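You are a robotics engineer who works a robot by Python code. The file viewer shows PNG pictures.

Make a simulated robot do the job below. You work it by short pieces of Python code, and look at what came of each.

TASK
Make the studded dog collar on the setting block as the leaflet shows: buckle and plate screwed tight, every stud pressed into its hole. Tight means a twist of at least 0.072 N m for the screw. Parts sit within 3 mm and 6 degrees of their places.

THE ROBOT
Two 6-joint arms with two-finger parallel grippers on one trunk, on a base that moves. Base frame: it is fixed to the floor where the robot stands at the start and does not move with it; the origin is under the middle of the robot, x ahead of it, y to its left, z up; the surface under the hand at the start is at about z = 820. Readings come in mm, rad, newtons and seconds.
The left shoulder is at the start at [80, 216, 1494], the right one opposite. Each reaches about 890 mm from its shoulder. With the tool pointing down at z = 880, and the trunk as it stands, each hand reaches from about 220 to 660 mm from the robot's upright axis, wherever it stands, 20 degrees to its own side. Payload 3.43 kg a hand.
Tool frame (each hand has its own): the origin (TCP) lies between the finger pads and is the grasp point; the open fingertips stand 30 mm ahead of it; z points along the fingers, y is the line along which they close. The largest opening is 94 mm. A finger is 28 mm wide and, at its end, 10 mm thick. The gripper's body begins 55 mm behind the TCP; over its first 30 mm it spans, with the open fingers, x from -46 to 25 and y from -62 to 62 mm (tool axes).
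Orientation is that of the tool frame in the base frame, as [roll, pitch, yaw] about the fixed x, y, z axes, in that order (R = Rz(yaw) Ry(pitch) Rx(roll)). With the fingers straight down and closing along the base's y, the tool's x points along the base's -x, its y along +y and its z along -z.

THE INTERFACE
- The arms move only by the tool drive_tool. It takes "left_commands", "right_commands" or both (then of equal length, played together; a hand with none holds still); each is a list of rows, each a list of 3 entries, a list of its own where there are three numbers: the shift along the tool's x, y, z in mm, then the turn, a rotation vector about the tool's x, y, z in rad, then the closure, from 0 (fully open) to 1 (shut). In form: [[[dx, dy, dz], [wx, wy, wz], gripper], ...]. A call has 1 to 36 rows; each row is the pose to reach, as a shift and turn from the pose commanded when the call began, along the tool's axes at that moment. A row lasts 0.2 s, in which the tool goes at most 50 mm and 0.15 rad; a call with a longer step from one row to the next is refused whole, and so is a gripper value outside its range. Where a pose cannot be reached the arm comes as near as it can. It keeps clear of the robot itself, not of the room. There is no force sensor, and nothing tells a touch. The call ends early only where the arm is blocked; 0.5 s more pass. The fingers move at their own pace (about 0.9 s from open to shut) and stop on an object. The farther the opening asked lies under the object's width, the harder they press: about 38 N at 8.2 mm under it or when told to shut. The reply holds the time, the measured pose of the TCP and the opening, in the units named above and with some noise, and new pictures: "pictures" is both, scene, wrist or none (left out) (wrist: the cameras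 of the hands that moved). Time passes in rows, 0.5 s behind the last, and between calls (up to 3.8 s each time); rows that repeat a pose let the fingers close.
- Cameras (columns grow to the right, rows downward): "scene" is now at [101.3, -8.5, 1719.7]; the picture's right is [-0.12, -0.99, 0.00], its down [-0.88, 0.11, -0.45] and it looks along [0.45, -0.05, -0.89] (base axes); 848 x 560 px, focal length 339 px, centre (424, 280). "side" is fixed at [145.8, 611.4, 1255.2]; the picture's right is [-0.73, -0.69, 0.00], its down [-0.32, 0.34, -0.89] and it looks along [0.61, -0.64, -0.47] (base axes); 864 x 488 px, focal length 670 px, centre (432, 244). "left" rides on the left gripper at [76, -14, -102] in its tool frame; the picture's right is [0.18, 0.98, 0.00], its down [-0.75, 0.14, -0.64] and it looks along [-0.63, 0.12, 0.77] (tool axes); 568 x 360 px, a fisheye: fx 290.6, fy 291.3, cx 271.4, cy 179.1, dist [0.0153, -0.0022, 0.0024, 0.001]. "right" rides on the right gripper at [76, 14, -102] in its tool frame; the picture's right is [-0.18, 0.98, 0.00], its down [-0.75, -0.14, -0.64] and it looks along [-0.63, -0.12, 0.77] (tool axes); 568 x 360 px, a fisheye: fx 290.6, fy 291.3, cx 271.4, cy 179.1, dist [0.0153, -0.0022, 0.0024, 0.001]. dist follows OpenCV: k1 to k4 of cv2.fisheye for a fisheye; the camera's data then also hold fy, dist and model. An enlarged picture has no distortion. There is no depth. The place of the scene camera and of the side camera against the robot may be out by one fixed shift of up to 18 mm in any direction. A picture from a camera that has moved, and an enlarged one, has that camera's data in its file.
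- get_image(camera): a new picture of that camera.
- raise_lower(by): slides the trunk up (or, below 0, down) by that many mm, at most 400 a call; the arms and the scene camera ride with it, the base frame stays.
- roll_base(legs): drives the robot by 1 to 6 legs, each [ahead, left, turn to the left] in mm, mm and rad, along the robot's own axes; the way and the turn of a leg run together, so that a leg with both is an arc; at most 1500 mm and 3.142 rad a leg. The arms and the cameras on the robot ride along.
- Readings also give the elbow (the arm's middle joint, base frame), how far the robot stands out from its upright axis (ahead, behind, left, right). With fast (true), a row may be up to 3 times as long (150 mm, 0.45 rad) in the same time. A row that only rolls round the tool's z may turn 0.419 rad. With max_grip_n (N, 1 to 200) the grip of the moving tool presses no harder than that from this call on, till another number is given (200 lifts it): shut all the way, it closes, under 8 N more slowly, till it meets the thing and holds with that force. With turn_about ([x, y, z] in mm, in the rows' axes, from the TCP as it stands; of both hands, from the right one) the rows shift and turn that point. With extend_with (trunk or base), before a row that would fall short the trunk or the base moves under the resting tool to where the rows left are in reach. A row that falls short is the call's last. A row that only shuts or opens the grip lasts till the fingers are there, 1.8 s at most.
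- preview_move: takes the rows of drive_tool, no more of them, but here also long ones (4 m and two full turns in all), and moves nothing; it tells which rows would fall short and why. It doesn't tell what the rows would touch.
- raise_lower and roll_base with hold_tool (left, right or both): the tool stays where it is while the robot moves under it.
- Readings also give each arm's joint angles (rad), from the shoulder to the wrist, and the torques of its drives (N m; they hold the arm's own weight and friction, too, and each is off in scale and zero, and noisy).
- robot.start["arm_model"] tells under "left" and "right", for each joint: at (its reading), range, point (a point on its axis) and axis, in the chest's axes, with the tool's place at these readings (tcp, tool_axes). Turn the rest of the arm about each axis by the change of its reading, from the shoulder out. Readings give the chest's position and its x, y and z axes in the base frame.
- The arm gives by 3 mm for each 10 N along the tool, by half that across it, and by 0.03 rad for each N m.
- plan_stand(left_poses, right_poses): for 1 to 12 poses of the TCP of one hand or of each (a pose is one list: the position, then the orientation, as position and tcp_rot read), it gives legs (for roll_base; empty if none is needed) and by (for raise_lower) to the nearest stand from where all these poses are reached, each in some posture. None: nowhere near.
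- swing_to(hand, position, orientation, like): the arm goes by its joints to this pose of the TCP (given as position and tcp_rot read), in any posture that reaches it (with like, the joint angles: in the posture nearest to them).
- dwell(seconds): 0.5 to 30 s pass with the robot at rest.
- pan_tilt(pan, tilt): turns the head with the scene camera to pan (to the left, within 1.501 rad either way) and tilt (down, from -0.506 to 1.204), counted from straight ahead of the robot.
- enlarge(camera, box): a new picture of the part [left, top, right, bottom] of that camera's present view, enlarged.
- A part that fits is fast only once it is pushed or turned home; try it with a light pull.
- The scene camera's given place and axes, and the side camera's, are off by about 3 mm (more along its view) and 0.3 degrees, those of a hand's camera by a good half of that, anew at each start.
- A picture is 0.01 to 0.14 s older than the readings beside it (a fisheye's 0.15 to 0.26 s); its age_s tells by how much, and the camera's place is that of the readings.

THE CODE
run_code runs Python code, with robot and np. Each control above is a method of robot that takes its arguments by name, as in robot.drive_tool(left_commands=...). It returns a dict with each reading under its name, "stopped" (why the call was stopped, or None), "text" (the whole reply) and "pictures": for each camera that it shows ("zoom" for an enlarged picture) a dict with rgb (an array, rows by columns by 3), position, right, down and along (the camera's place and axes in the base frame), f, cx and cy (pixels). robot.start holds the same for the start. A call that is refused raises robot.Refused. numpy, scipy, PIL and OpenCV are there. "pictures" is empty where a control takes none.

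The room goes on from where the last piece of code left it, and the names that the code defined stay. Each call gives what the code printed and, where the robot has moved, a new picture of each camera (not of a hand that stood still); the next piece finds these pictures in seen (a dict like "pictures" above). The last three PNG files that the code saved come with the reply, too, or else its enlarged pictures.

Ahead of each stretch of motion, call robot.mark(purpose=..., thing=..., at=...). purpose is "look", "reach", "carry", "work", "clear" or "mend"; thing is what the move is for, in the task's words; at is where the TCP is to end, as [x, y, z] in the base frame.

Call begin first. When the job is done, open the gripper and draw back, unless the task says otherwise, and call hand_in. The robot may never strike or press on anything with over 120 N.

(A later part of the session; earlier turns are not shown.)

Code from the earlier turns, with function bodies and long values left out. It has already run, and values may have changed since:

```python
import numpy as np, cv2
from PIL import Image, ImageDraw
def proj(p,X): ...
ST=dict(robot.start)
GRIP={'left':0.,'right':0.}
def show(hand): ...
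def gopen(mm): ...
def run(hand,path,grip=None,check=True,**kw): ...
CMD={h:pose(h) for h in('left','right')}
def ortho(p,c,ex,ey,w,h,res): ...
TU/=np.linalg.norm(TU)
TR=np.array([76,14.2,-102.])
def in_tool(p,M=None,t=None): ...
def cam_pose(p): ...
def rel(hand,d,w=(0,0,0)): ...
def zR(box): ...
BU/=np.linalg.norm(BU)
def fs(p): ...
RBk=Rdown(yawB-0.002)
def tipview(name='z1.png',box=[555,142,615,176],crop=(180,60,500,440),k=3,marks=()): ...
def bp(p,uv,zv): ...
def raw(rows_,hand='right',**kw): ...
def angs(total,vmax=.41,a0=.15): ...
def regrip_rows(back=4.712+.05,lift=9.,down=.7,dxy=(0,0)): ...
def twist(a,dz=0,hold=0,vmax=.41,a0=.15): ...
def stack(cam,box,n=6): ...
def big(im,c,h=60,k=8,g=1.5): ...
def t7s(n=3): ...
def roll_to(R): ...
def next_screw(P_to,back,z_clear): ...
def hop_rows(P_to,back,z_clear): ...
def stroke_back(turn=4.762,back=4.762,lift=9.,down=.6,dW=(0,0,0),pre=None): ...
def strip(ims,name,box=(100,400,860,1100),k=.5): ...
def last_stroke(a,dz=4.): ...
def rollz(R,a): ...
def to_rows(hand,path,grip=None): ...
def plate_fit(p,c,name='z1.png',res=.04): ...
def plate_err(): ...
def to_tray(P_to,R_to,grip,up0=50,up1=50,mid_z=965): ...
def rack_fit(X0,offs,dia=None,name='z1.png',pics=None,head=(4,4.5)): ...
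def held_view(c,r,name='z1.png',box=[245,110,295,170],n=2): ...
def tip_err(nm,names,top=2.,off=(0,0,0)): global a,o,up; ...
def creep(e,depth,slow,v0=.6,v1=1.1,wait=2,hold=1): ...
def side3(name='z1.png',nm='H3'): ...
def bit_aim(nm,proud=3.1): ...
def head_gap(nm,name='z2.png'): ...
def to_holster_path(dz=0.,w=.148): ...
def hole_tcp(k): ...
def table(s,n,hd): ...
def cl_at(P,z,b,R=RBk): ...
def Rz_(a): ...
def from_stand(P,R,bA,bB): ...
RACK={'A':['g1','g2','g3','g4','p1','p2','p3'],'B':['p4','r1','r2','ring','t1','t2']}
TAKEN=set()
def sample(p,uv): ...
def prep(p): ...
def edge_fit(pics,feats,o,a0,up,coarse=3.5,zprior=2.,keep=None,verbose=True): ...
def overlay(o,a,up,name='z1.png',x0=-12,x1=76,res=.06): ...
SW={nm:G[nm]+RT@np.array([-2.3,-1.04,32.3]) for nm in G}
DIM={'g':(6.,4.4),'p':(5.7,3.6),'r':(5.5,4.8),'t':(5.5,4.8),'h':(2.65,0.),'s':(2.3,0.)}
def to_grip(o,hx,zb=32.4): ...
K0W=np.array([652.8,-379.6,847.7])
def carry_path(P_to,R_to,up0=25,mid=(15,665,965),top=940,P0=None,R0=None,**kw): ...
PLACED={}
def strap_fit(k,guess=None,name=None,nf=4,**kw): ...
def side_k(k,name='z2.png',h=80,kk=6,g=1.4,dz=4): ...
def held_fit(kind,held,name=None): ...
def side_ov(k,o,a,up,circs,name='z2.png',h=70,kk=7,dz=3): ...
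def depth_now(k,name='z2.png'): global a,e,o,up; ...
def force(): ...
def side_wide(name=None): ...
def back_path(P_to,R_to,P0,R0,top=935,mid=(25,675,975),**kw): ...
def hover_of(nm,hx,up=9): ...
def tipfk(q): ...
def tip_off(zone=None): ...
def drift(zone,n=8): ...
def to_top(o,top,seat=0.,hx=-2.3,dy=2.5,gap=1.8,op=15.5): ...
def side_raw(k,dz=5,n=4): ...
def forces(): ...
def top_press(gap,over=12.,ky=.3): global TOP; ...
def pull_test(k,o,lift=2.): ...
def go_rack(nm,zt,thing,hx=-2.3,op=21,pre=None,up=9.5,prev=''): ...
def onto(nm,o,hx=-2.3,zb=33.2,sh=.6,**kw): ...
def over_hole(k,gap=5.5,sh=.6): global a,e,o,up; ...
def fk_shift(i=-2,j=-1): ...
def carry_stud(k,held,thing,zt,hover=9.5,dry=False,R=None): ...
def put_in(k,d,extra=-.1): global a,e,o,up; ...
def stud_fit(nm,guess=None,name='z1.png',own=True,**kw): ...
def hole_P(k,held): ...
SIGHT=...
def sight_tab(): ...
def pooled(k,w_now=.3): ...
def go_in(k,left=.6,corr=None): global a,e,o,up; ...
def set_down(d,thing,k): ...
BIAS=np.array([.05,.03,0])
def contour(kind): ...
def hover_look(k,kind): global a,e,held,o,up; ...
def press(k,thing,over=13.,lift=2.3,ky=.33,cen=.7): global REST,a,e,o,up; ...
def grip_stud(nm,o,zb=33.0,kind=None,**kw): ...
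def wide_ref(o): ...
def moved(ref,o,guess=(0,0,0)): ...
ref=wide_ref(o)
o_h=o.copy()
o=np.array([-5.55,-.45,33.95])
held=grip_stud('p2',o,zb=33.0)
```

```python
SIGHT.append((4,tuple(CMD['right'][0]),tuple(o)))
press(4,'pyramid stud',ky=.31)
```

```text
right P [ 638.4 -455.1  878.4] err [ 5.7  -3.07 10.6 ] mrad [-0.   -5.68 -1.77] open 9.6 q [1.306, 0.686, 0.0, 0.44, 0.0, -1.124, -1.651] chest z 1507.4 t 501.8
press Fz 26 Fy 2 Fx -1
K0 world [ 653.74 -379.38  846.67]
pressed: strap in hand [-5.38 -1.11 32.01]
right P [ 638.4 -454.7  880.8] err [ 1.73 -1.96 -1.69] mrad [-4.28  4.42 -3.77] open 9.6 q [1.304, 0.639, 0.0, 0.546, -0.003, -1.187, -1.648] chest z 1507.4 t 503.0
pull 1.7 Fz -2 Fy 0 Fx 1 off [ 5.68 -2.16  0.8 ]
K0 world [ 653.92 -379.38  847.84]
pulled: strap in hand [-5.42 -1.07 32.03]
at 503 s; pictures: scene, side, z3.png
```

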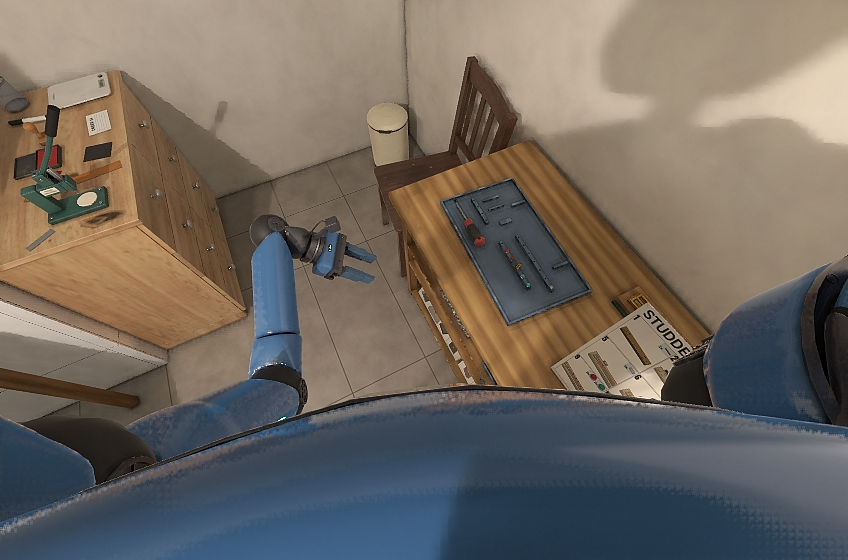

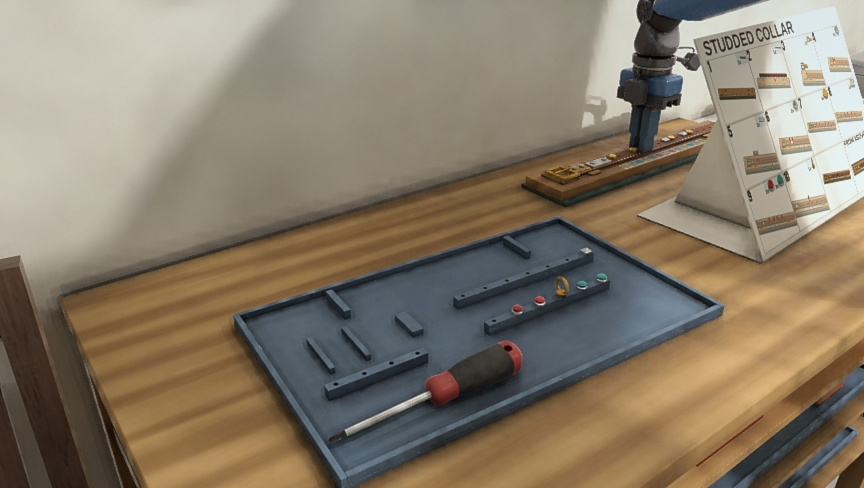

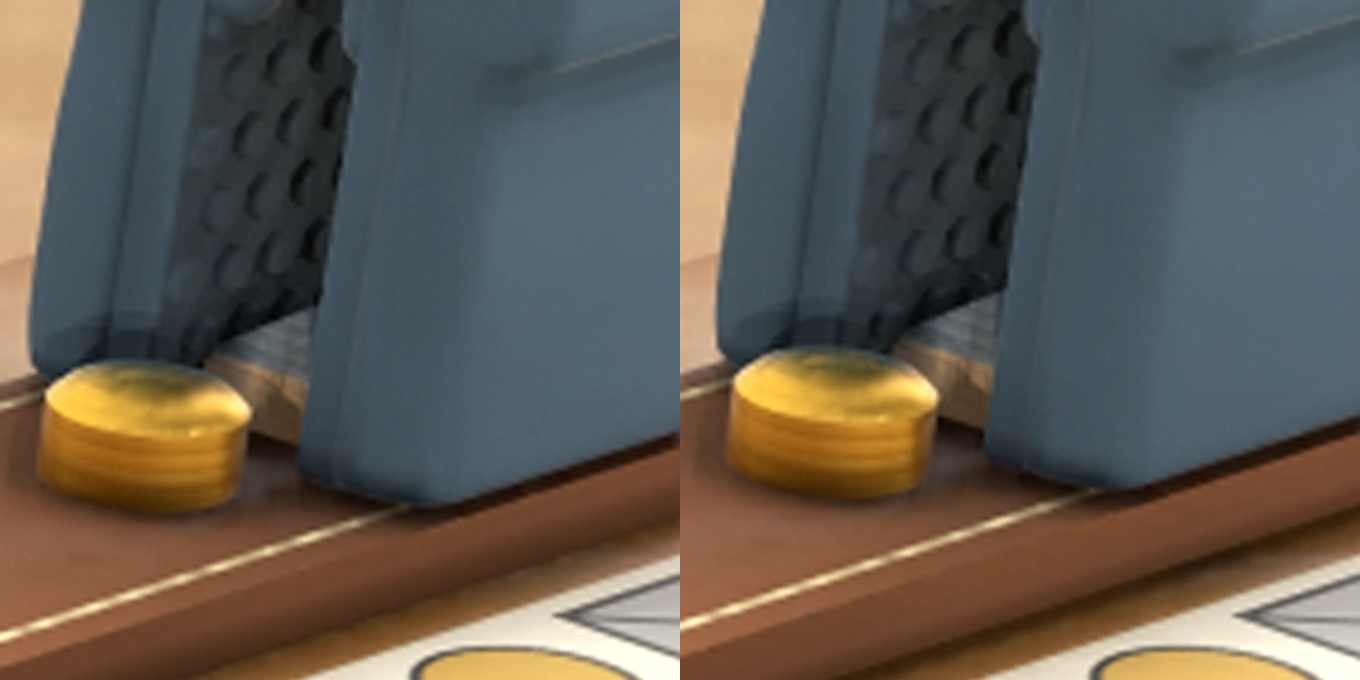

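```python
PLACED['K4']='P'; DIM['h']=(2.6,-.35)
def stud_fit(nm,guess=None,name='z1.png',own=True,**kw):
    pics=[zR([215,0,320,105]),zR([225,65,325,165])]; P,R=cam_pose(pics[0]); up=R.T@[0,0,1.]
    row=RACK['A' if nm in RACK['A'] else 'B']; i=row.index(nm); feats=[]
    kind=lambda n:'h' if n in TAKEN else 'b' if n[0] in 'rt' and n!='ring' else n[0]
    for j in range(i if own else i+1,min(i+3,len(row))):
        if row[j]!='ring' or row[j] in TAKEN: feats.append((kind(row[j]),32*(j-i)))
    if len(feats)<2 and (row[i-1]!='ring' or 'ring' in TAKEN): feats.append((kind(row[i-1]),-32)); pics.append(zR([245,140,315,210]))
    o=R.T@(SW[nm]-P) if guess is None else guess
    o,a=edge_fit(pics,feats,o,R.T@TU,up,**kw); print('world',P+R@o)
    if name: overlay(o,a,up,name)
    return o,a,up
p1=rel('right',[0,0,.9]); TOFF=np.array([-2.6,3.0,-1.])
go_rack('p3',1509,'pyramid stud',hx=-5.5,up=10.5,pre=[(p1,1.),(p1,gopen(18))],prev='pyramid stud')
o,a,up=stud_fit('p3',name=None)
qs,X=edge_fit.last; im=qs[2]['rgb'].copy()
for u in proj(qs[2],X): cv2.circle(im,(int(u[0]),int(u[1])),1,(0,255,0),-1)
Image.fromarray(im).save('z1.png')
```

```text
17 rows, clearance 19 ik 0.0 elbow 0.67
right P [513.4 -80.4 879.9] err [ 4.42 -0.33 -1.9 ] mrad [-2.11 -4.2   2.23] open 20.9 q [0.489, 0.305, 0.0, 1.1, -0.003, -1.405, -0.761] chest z 1507.5 t 507.9
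off [ 3.83 -6.78  0.93]
fit [(('p', 0), 47, 0.05), (('h', -32), 24, -0.01)] mad 0.055 turn [ 2.1 11.3] o [-5.35  1.49 40.71]
world [513.13 -77.57 839.26]
at 508 s; pictures: scene, right, side, z1.png
```

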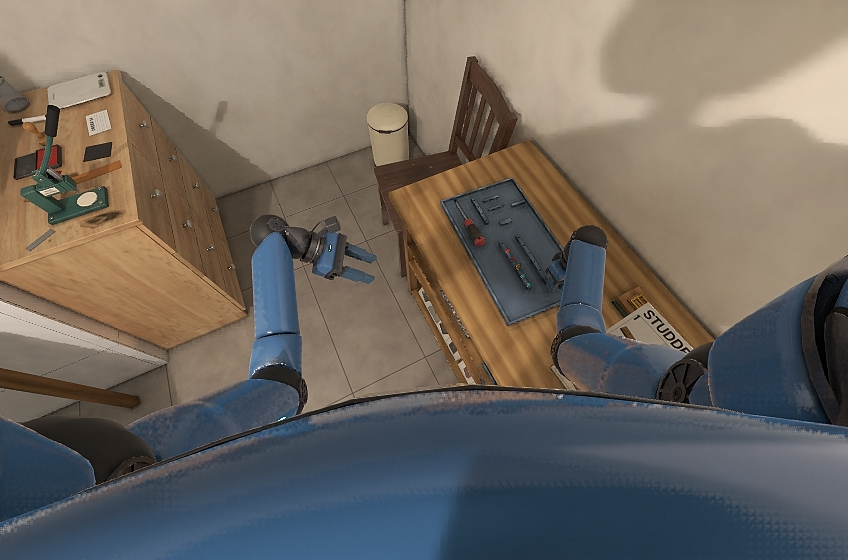

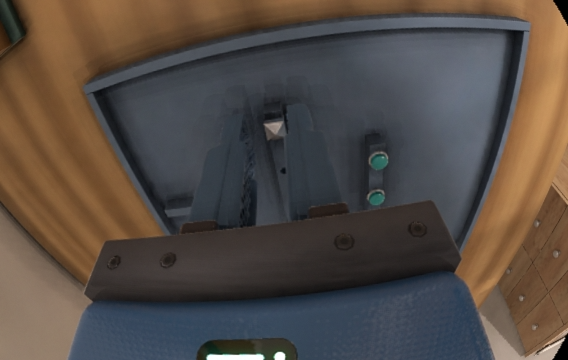

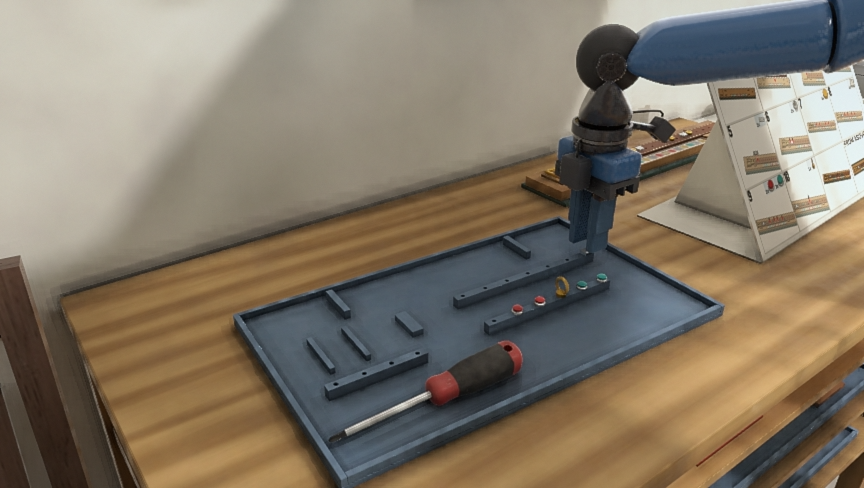

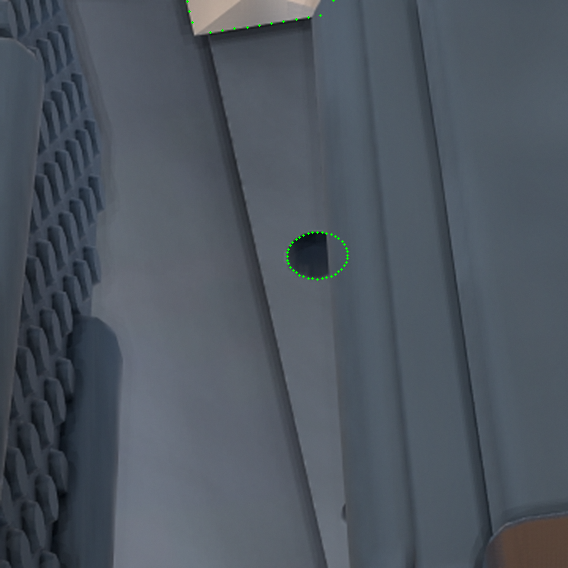

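```python
def z_by_gems(o):
    p=zR([340,135,420,215]); P,R=cam_pose(p); up=R.T@[0,0,1.]
    g_,a_=edge_fit([p],[('b',0),('b',32)],o+R.T@(SW['t1']-SW['p3']),R.T@TU,up,coarse=3,zprior=6)
    z=g_[2]-((o[:2]-g_[:2])@up[:2])/up[2]; print('z by gems',z); return z
z_by_gems(o)
o=onto('p3',np.array([o[0],o[1],40.9]),hx=-5.5,zb=33.3,sh=.3); zg=z_by_gems(o)
p=zR([245,100,305,160]); Image.fromarray(p['rgb']).save('z1.png')
```

```text
fit [(('b', 0), 27, -0.0), (('b', 32), 26, -0.0)] mad 0.023 turn [ 2.  -0.1] o [-69.73  61.4   41.43]
z by gems 41.83481525080257
expected drift [-0.35  1.4   0.68]
move [0.25 2.11 7.4 ]
right P [510.6 -80.1 871.5] err [ 3.73 -0.32 -2.9 ] mrad [-2.12 -4.2   0.23] open 20.9 q [0.485, 0.304, 0.0, 1.082, -0.003, -1.382, -0.757] chest z 1507.5 t 509.0
[0.43, 12.69, 1.56, 7.82, -0.04, -0.18, -0.08]
fit [(('p', 0), 62, 0.08), (('h', -32), 40, -0.12)] mad 0.099 turn [-9.  42.3] o [-3.7  -0.57 30.04]
world [511.93 -79.07 843.47]
fit [(('b', 0), 20, -0.0), (('b', 32), 24, -0.02)] mad 0.08 turn [ 4.8 -0.3] o [-64.76  56.21  27.24]
z by gems 27.60732416666597
at 509 s; pictures: scene, right, side, z1.png
```

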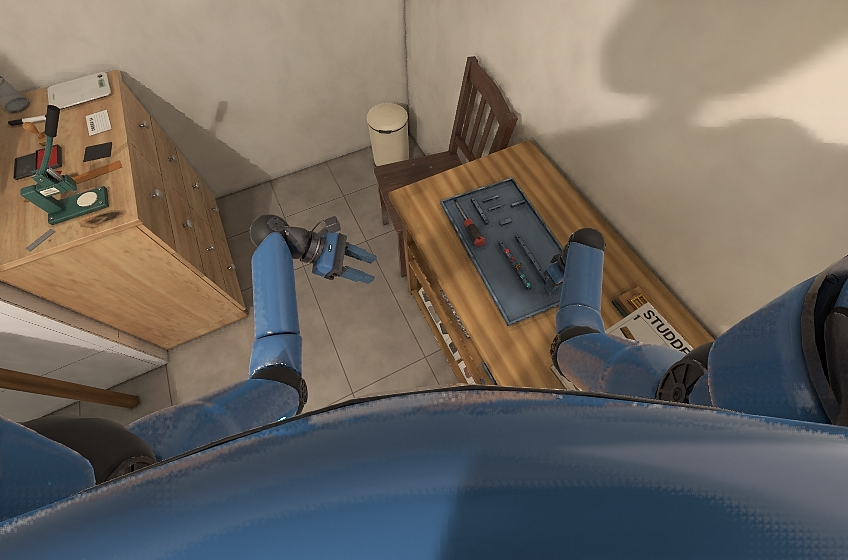

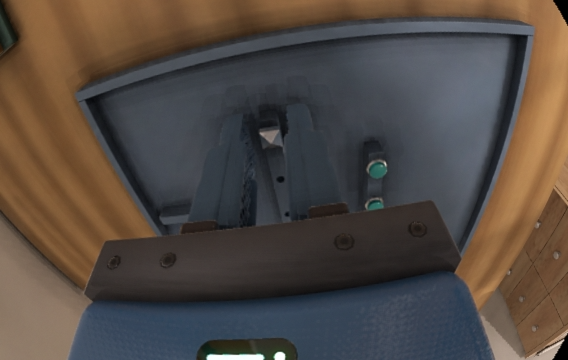

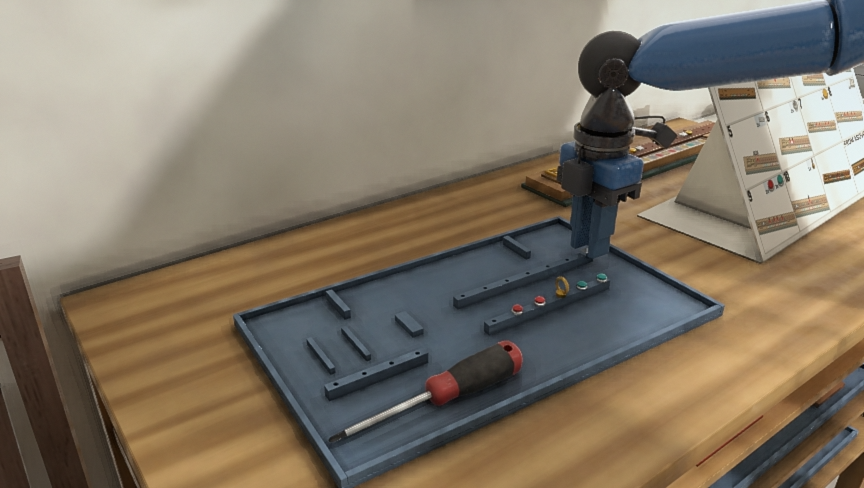

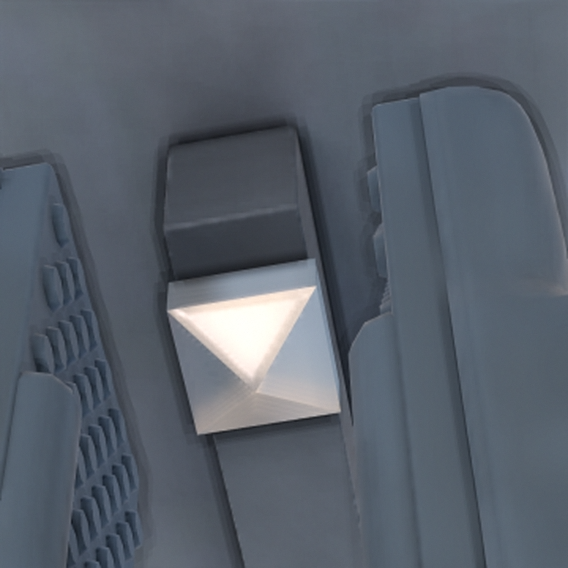

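```python
print('fk',fk_shift())
pics=[stack('right',[245,100,305,160],2),stack('right',[245,140,315,210],2)]; P,R=cam_pose(pics[0]); up=R.T@[0,0,1.]
DIM['p']=(5.53,3.5)
for z0 in(33,34.5):
    g0=np.array([-3.7-(z0-30.04)*.6,-1.,z0])
    edge_fit(pics[:1],[('p',0)],g0,R.T@TU,up,coarse=1,zprior=10)
    oo,aa=edge_fit(pics,[('p',0),('h',-32),('h',-64)],g0,R.T@TU,up,coarse=1,zprior=10)
qs,X=edge_fit.last; im=np.clip(qs[1]['rgb']*1.6,0,255).astype(np.uint8)
for u in proj(qs[1],X): cv2.circle(im,(int(u[0]),int(u[1])),1,(0,255,0),-1)
Image.fromarray(im).save('z1.png')
zs=stack('side',[565,235,625,269],3); Image.fromarray(np.clip(zs['rgb']*1.6,0,255).astype(np.uint8)).save('z2.png')
```

```text
fk [-0.44  2.1   5.95]
fit [(('p', 0), 40, -0.02)] mad 0.153 turn [1.6 0.4] o [-4.22 -0.6  30.63]
fit [(('p', 0), 51, 0.03), (('h', -32), 40, -0.07), (('h', -64), 5, -0.12)] mad 0.044 turn [4.4 0.1] o [-7.49 -1.55 35.9 ]
fit [(('p', 0), 40, -0.01)] mad 0.163 turn [1.6 0.4] o [-4.25 -0.6  30.68]
fit [(('p', 0), 51, 0.04), (('h', -32), 40, -0.07), (('h', -64), 5, -0.11)] mad 0.043 turn [4.6 0.1] o [-7.5  -1.56 35.92]
at 509 s; pictures: z1.png, z2.png
```

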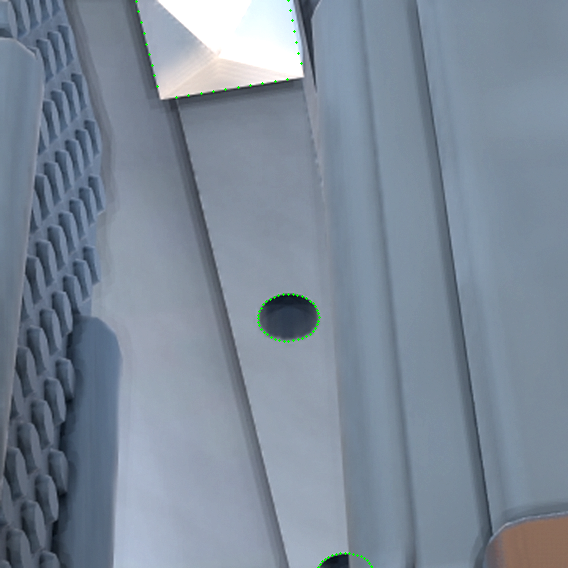

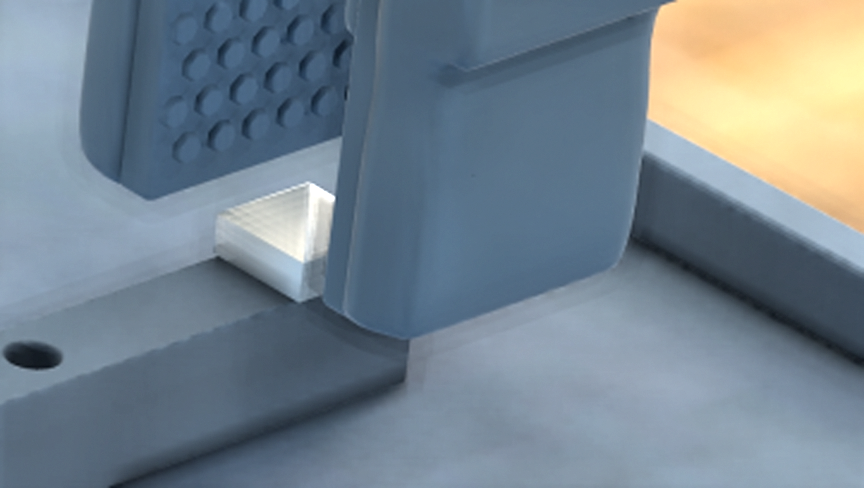

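```python
DIM['p']=(5.5,3.5)
def grip_stud(nm,o,zb=33.0,kind=None,hx=None,**kw):
    ref=wide_ref(o); d=np.array([0 if hx is None else (o[0]-hx)*.8,(o[1]+1.04)*.6,(o[2]-zb)*.9]); 
    if abs(d[2])<.45 and abs(d[1])<.6 and abs(d[0])<.8: run('right',[CMD['right']],1.,**kw); d*=0
    else:
        n=2 if np.linalg.norm(d)<1.5 else 3
        run('right',[rel('right',d)]*n,[GRIP['right']]*(n-1)+[1.],**kw)
    show('right'); o2=moved(ref,o,guess=d); print('by joints',o-fk_shift())
    h=held_fit(kind or nm[0],[o2[0],-1.04,o2[2]],name='z1.png'); TAKEN.add(nm); return h
o=np.array([-7.15,-1.45,35.35])
held=grip_stud('p3',o,zb=32.9,hx=-5.5)
zs=stack('side',[565,235,625,269],3); Image.fromarray(np.clip(zs['rgb']*1.6,0,255).astype(np.uint8)).save('z2.png')
```

```text
right P [510.3 -79.7 869.8] err [ 2.86 -1.14 -2.4 ] mrad [-2.12 -4.2   0.23] open 9.8 q [0.482, 0.311, 0.0, 1.061, -0.003, -1.37, -0.754] chest z 1507.5 t 510.3
match 0.9875 [0.9907000064849854, 0.004999999888241291, -0.00019999999494757503, 1.004699945449829] now [-6.26 -1.05 33.46]
by joints [-5.85 -2.1  32.1 ]
held [-6.59 -1.04 33.46] n 10 mad 0.08812382343076687
at 510 s; pictures: scene, right, side, z1.png, z2.png
```

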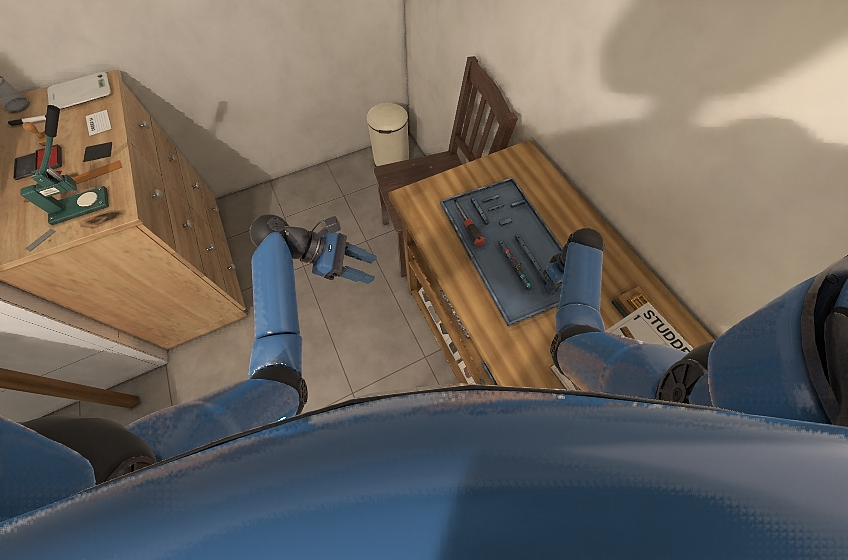

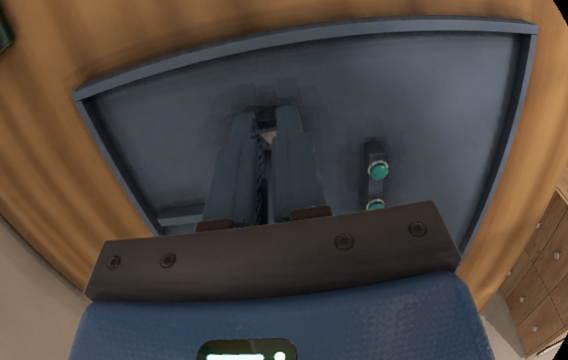

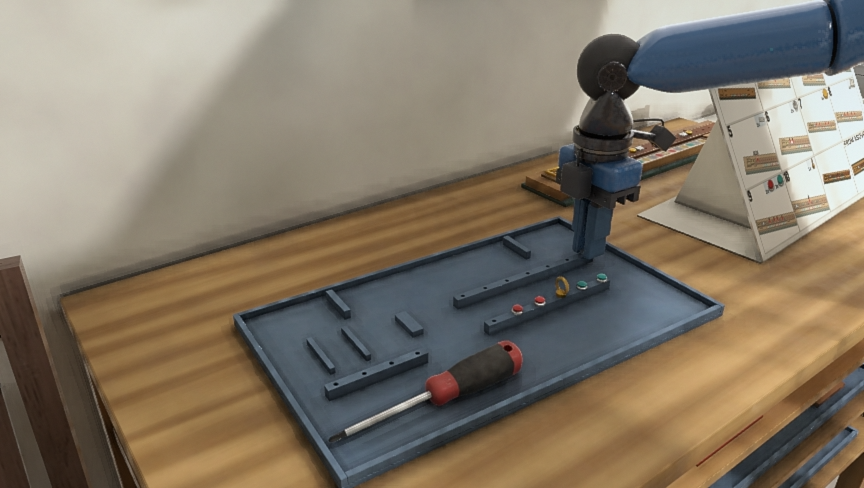

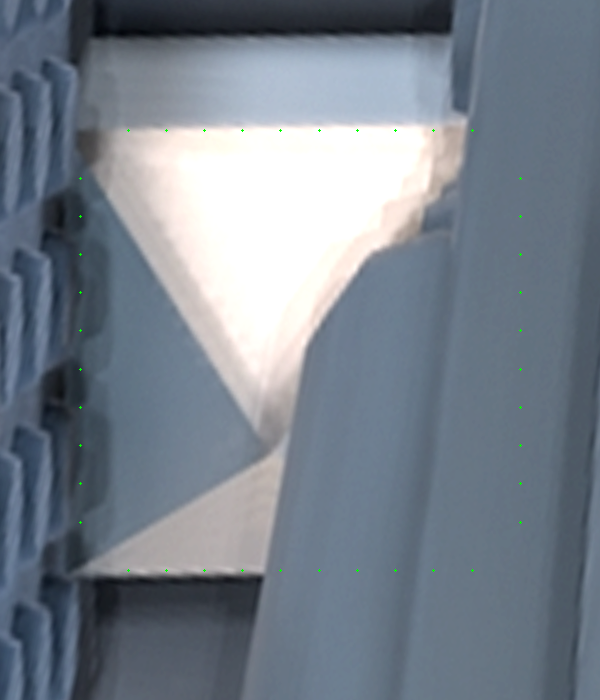

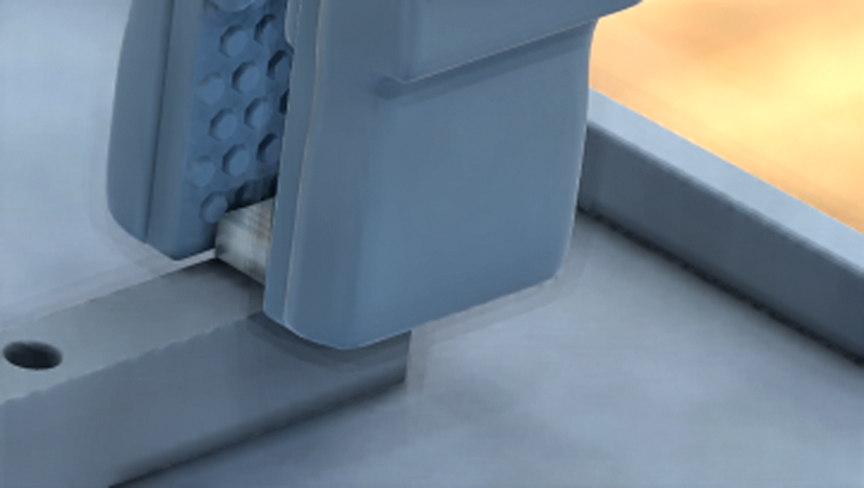

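```python
held=held_fit('p',[-5.9,-1.04,32.35],None)
def hole_P(k,held): return K0W+18*k*BU-RBk@held+RBk@np.array([-2.2,1.5,-.4])
carry_stud(1,held,'pyramid stud',1509,hover=9.5); hover_look(1,'p')
```

```text
held [-5.93 -1.04 32.35] n 10 mad 0.07000000000000034
16 rows, clearance 20 ik 0.0 elbow 0.67
right P [ 648.2 -399.6  888.5] err [ 1.68  0.95 -1.45] mrad [-2.85  1.12 -4.77] open 9.8 q [1.199, 0.599, 0.0, 0.651, -0.003, -1.248, -1.541] chest z 1507.5 t 514.1
off [ 3.67 -2.91 -0.66]
fit [(('s', 18), 80, -0.05), (('G', 36), 64, -0.0), (('P', 54), 40, 0.05), (('s', 72), 11, -0.05)] mad 0.026 turn [-2.5  1.1] o [-4.17 -1.49 41.6 ]
K0 world [ 652.22 -380.5   847.12]
held [-5.92 -1.04 32.35] n 10 mad 0.07228074420902149
hole-head [ 1.7  -0.48  9.25]
[[ 4.   -2.4   2.19 -0.62]
 [ 1.   -0.44  1.05 -0.65]] pooled [-1.31  0.34  0.26]
at 514 s; pictures: scene, right, side, z1.png, z3.png
```

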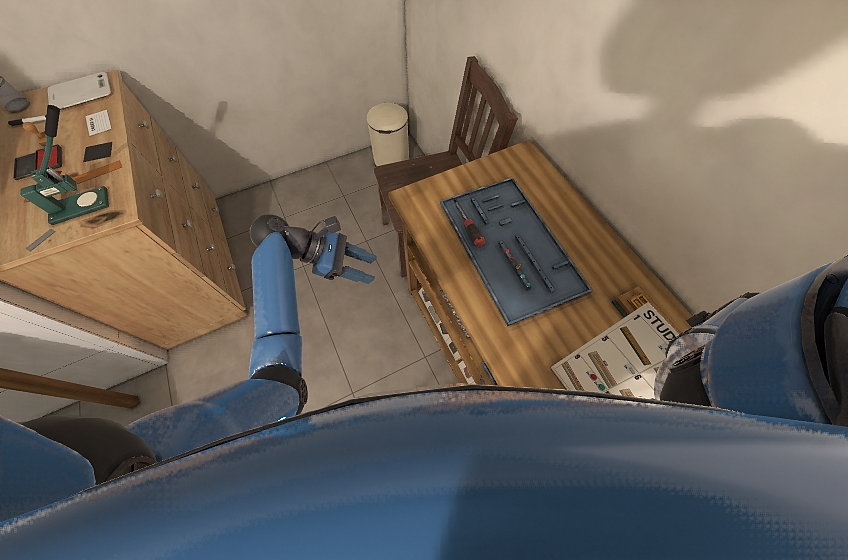

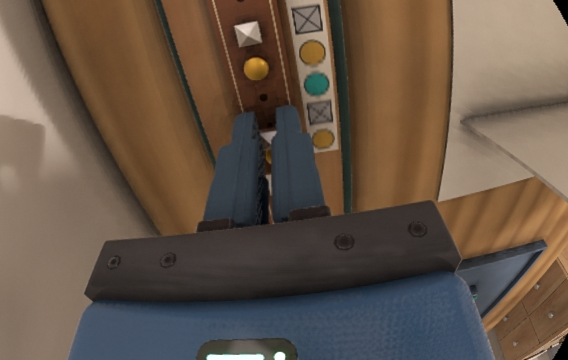

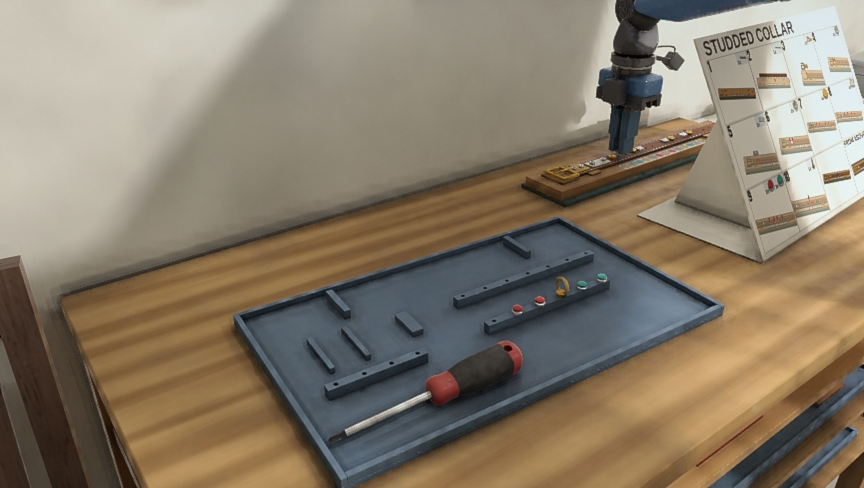

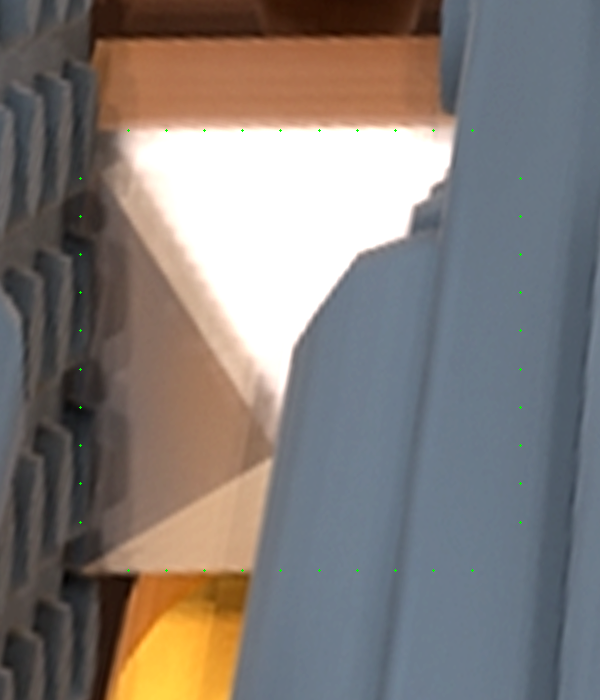

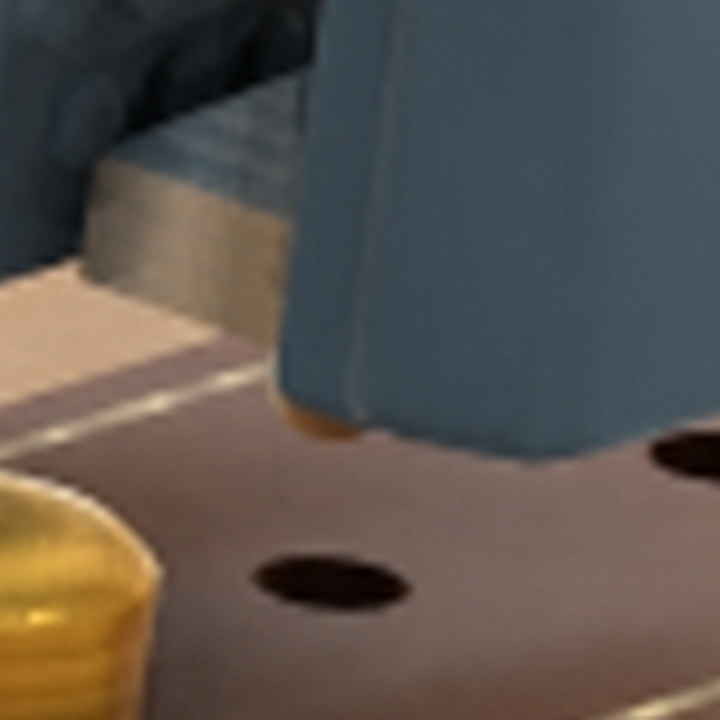

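```python
held=held_fit('p',[-5.65,-1.04,31.9],None); e=o-held-BIAS
go_in(1,left=1.7,corr=np.array([-1.1,.3,.2]))
```

```text
held [-5.64 -1.04 31.9 ] n 10 mad 0.05000000000000032
aim [ 0.33 -0.18  9.9 ]
right P [ 648.2 -402.1  880.1] err [ 1.56 -1.2  -1.65] mrad [-1.51  2.91 -4.77] open 9.8 q [1.201, 0.642, 0.0, 0.538, -0.003, -1.183, -1.545] chest z 1507.4 t 515.9
off [ 4.37 -3.15  0.71] Fz 0 Fy 2 Fx -0
K0 world [ 653.3  -379.67  848.74]
hole-head [0.26 0.58 0.48]
at 516 s; pictures: scene, right, side, z3.png
```

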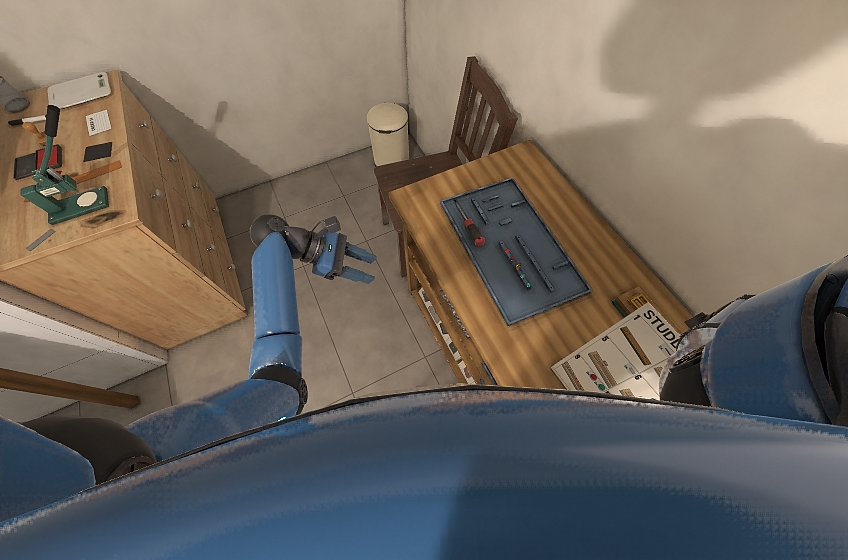

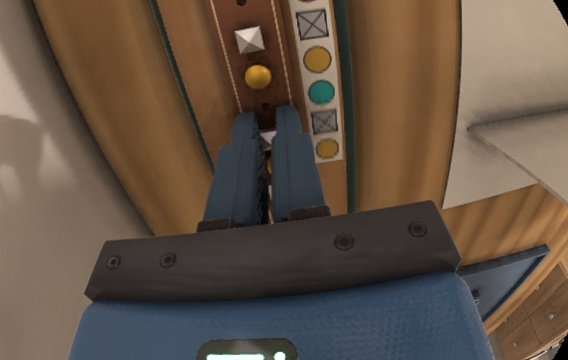

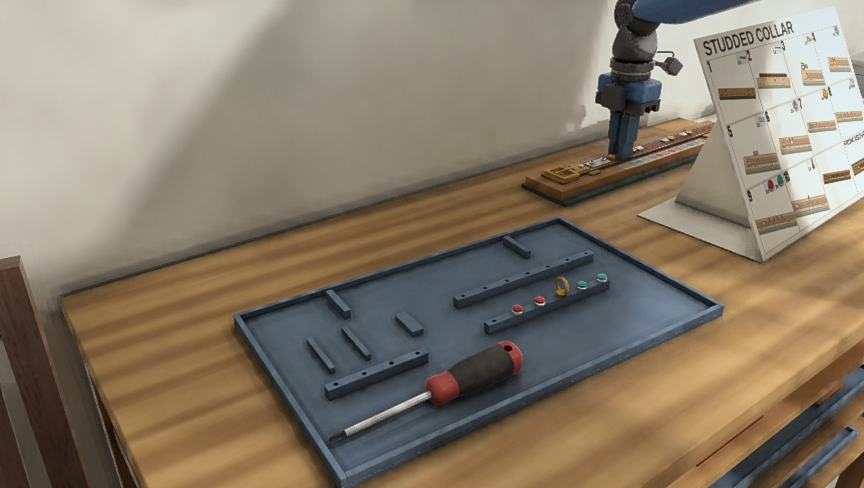

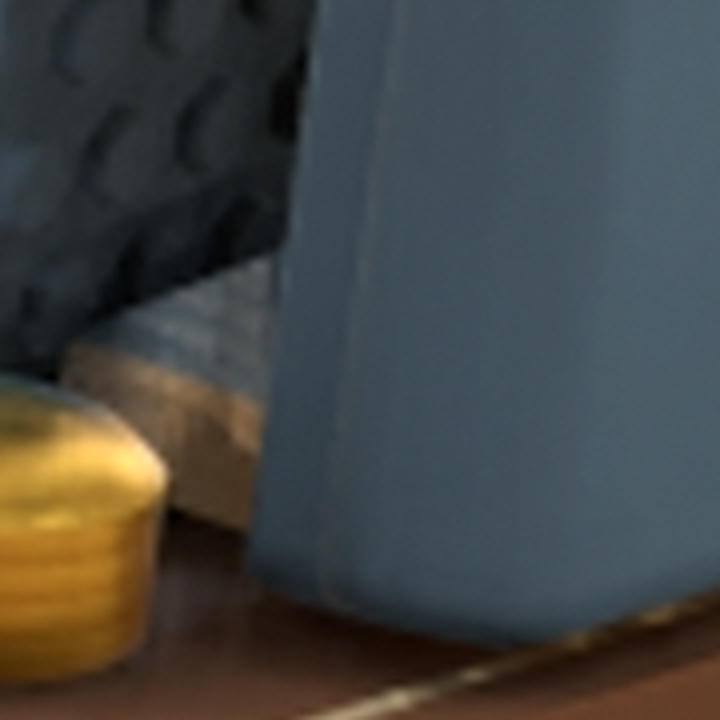

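```python
SIGHT.append((1,tuple(CMD['right'][0]),tuple(o)))
robot.mark(purpose="work",thing="pyramid stud",at=list(map(float,CMD['right'][0])))
p1=rel('right',[0,.4,-1.1])
run('right',[CMD['right'],p1,p1],[gopen(14),gopen(14),1.]); show('right')
o,a,up=strap_fit(1,guess=o+[0,-.4,1.1],coarse=1.5,zprior=4,verbose=False); print(o)
held=held_fit('p',[o[0],-1.04,o[2]-.35],'z1.png'); e=o-held-BIAS-[0,0,.35]; print(e,forces())
assert o[2]>32.6
press(1,'pyramid stud',ky=.29)
```

```text
right P [ 648.7 -402.7  881.1] err [ 2.46 -1.87 -1.75] mrad [-1.15  4.88 -4.77] open 9.8 q [1.203, 0.637, 0.0, 0.552, -0.003, -1.192, -1.546] chest z 1508.3 t 517.1
K0 world [ 652.57 -380.22  848.04]
[-6.21 -0.86 33.34]
held [-6.26 -1.04 32.99] n 10 mad 0.05865971703724997
[0.01 0.15 0.  ] Fz -0 Fy 2 Fx -1
right P [ 647.9 -402.2  879. ] err [ 5.47 -2.04  9.15] mrad [-1.97 -5.33 -2.76] open 9.8 q [1.204, 0.665, 0.0, 0.482, 0.0, -1.147, -1.55] chest z 1508.2 t 518.3
press Fz 25 Fy 4 Fx -0
K0 world [ 653.1  -378.91  847.23]
pressed: strap in hand [-6.2  -1.08 32.46]
right P [ 648.7 -403.9  881.1] err [ 2.56 -3.08 -3.03] mrad [-3.3   4.25 -3.77] open 9.8 q [1.203, 0.63, 0.0, 0.565, -0.003, -1.199, -1.545] chest z 1507.7 t 519.6
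pull 1.3 Fz -1 Fy 0 Fx 0 off [ 5.43 -2.49  1.82]
K0 world [ 653.49 -380.31  849.35]
pulled: strap in hand [-6.25 -1.1  31.82]
at 520 s; pictures: scene, side, z1.png, z3.png
```

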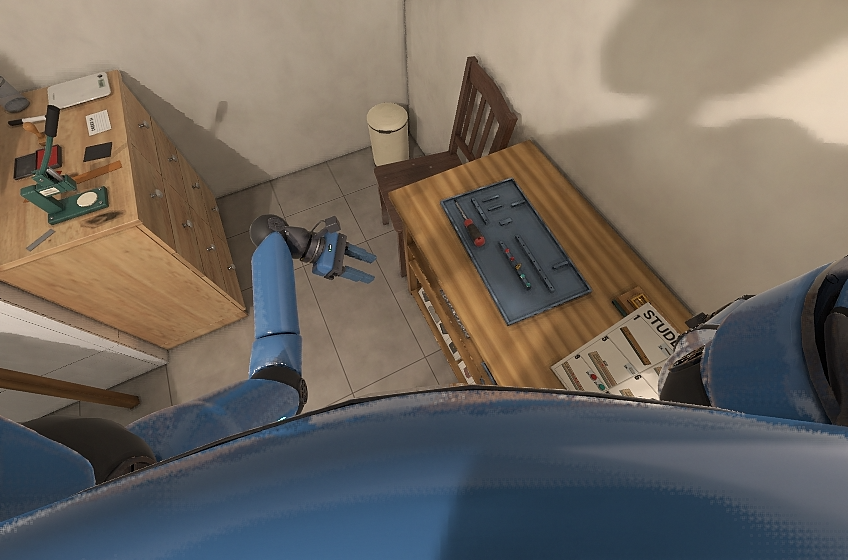

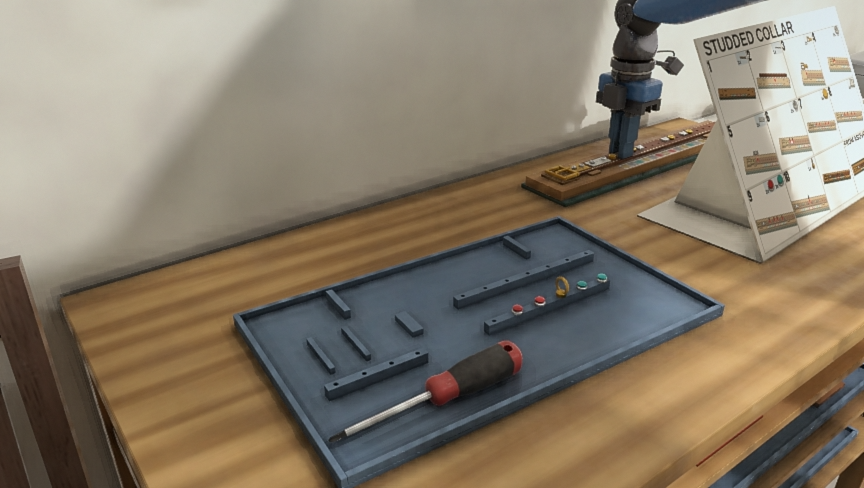

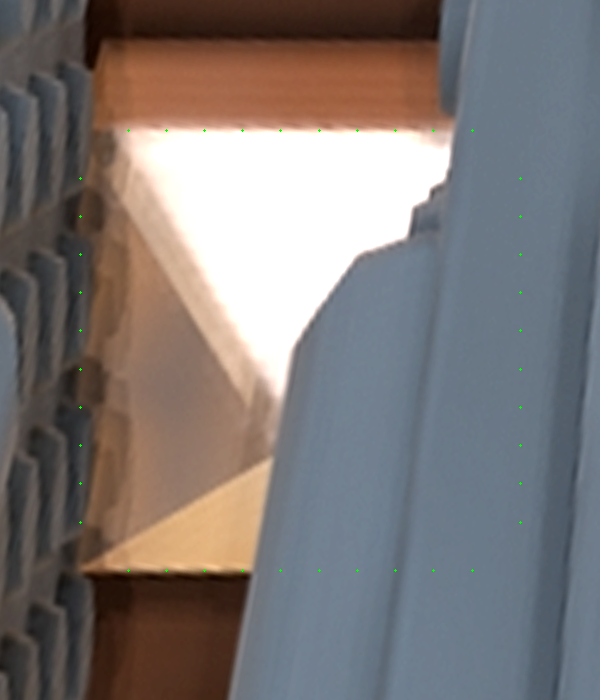

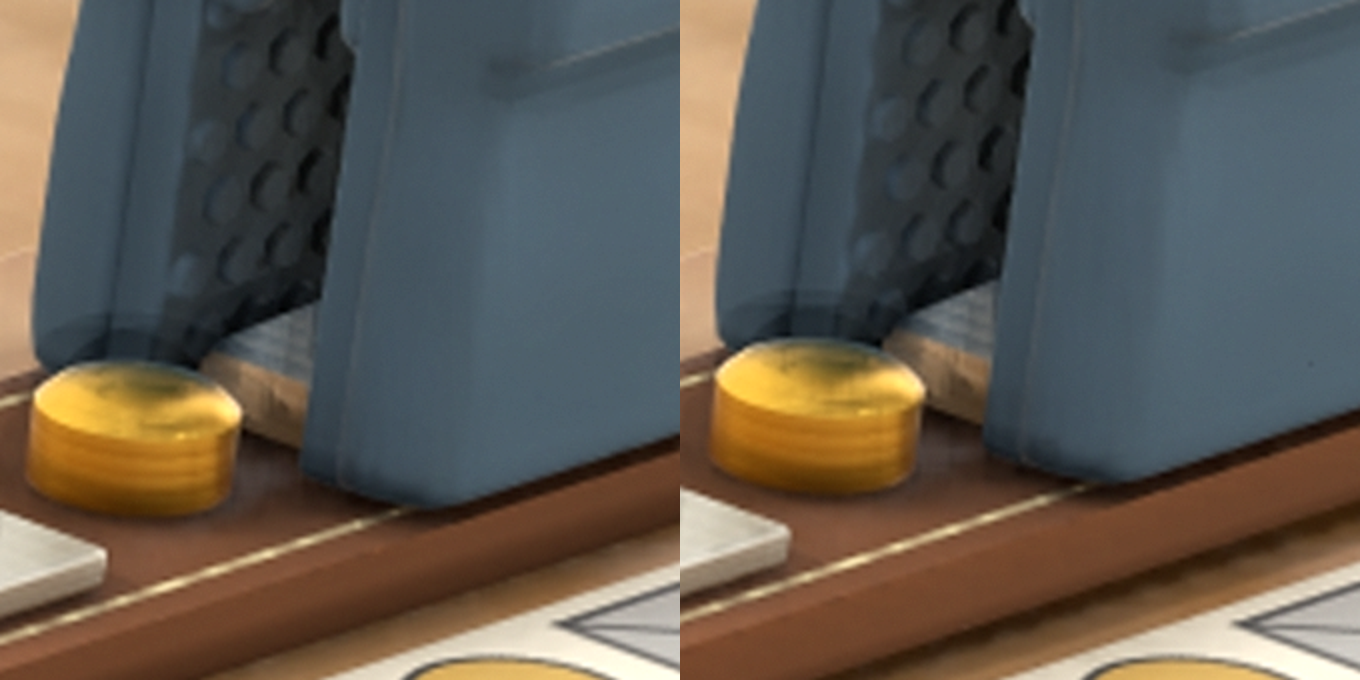

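```python
PLACED['K1']='P'
p1=rel('right',[0,0,1.3]); TOFF=np.array([-2.5,3.0,-1.])
go_rack('r1',1474,'red gem stud',hx=1.5,up=10.5,pre=[(p1,1.),(p1,gopen(18))],prev='pyramid stud')
o,a,up=stud_fit('r1',name='z1.png')
zs=stack('side',[590,112,720,186],2); Image.fromarray(np.clip(zs['rgb']*1.5,0,255).astype(np.uint8)).save('z3.png')
```

```text
19 rows, clearance 20 ik 0.0 elbow 0.52
trunk 1474.0 t 525.9
right P [496.7  96.1 880.8] err [ 3.9  -0.49 -1.  ] mrad [-6.21 -0.04  1.24] open 20.7 q [0.197, 0.742, 0.0, 0.469, -0.003, -1.215, -0.468] chest z 1474.5 t 525.9
off [ 1.69 -7.25  0.94]
fit [(('b', 0), 30, -0.01), (('b', 32), 34, -0.01)] mad 0.026 turn [1.5 0. ] o [ 2.93  1.25 42.79]
world [493.88  93.64 837.85]
at 526 s; pictures: scene, right, left, side, z1.png, z3.png
```

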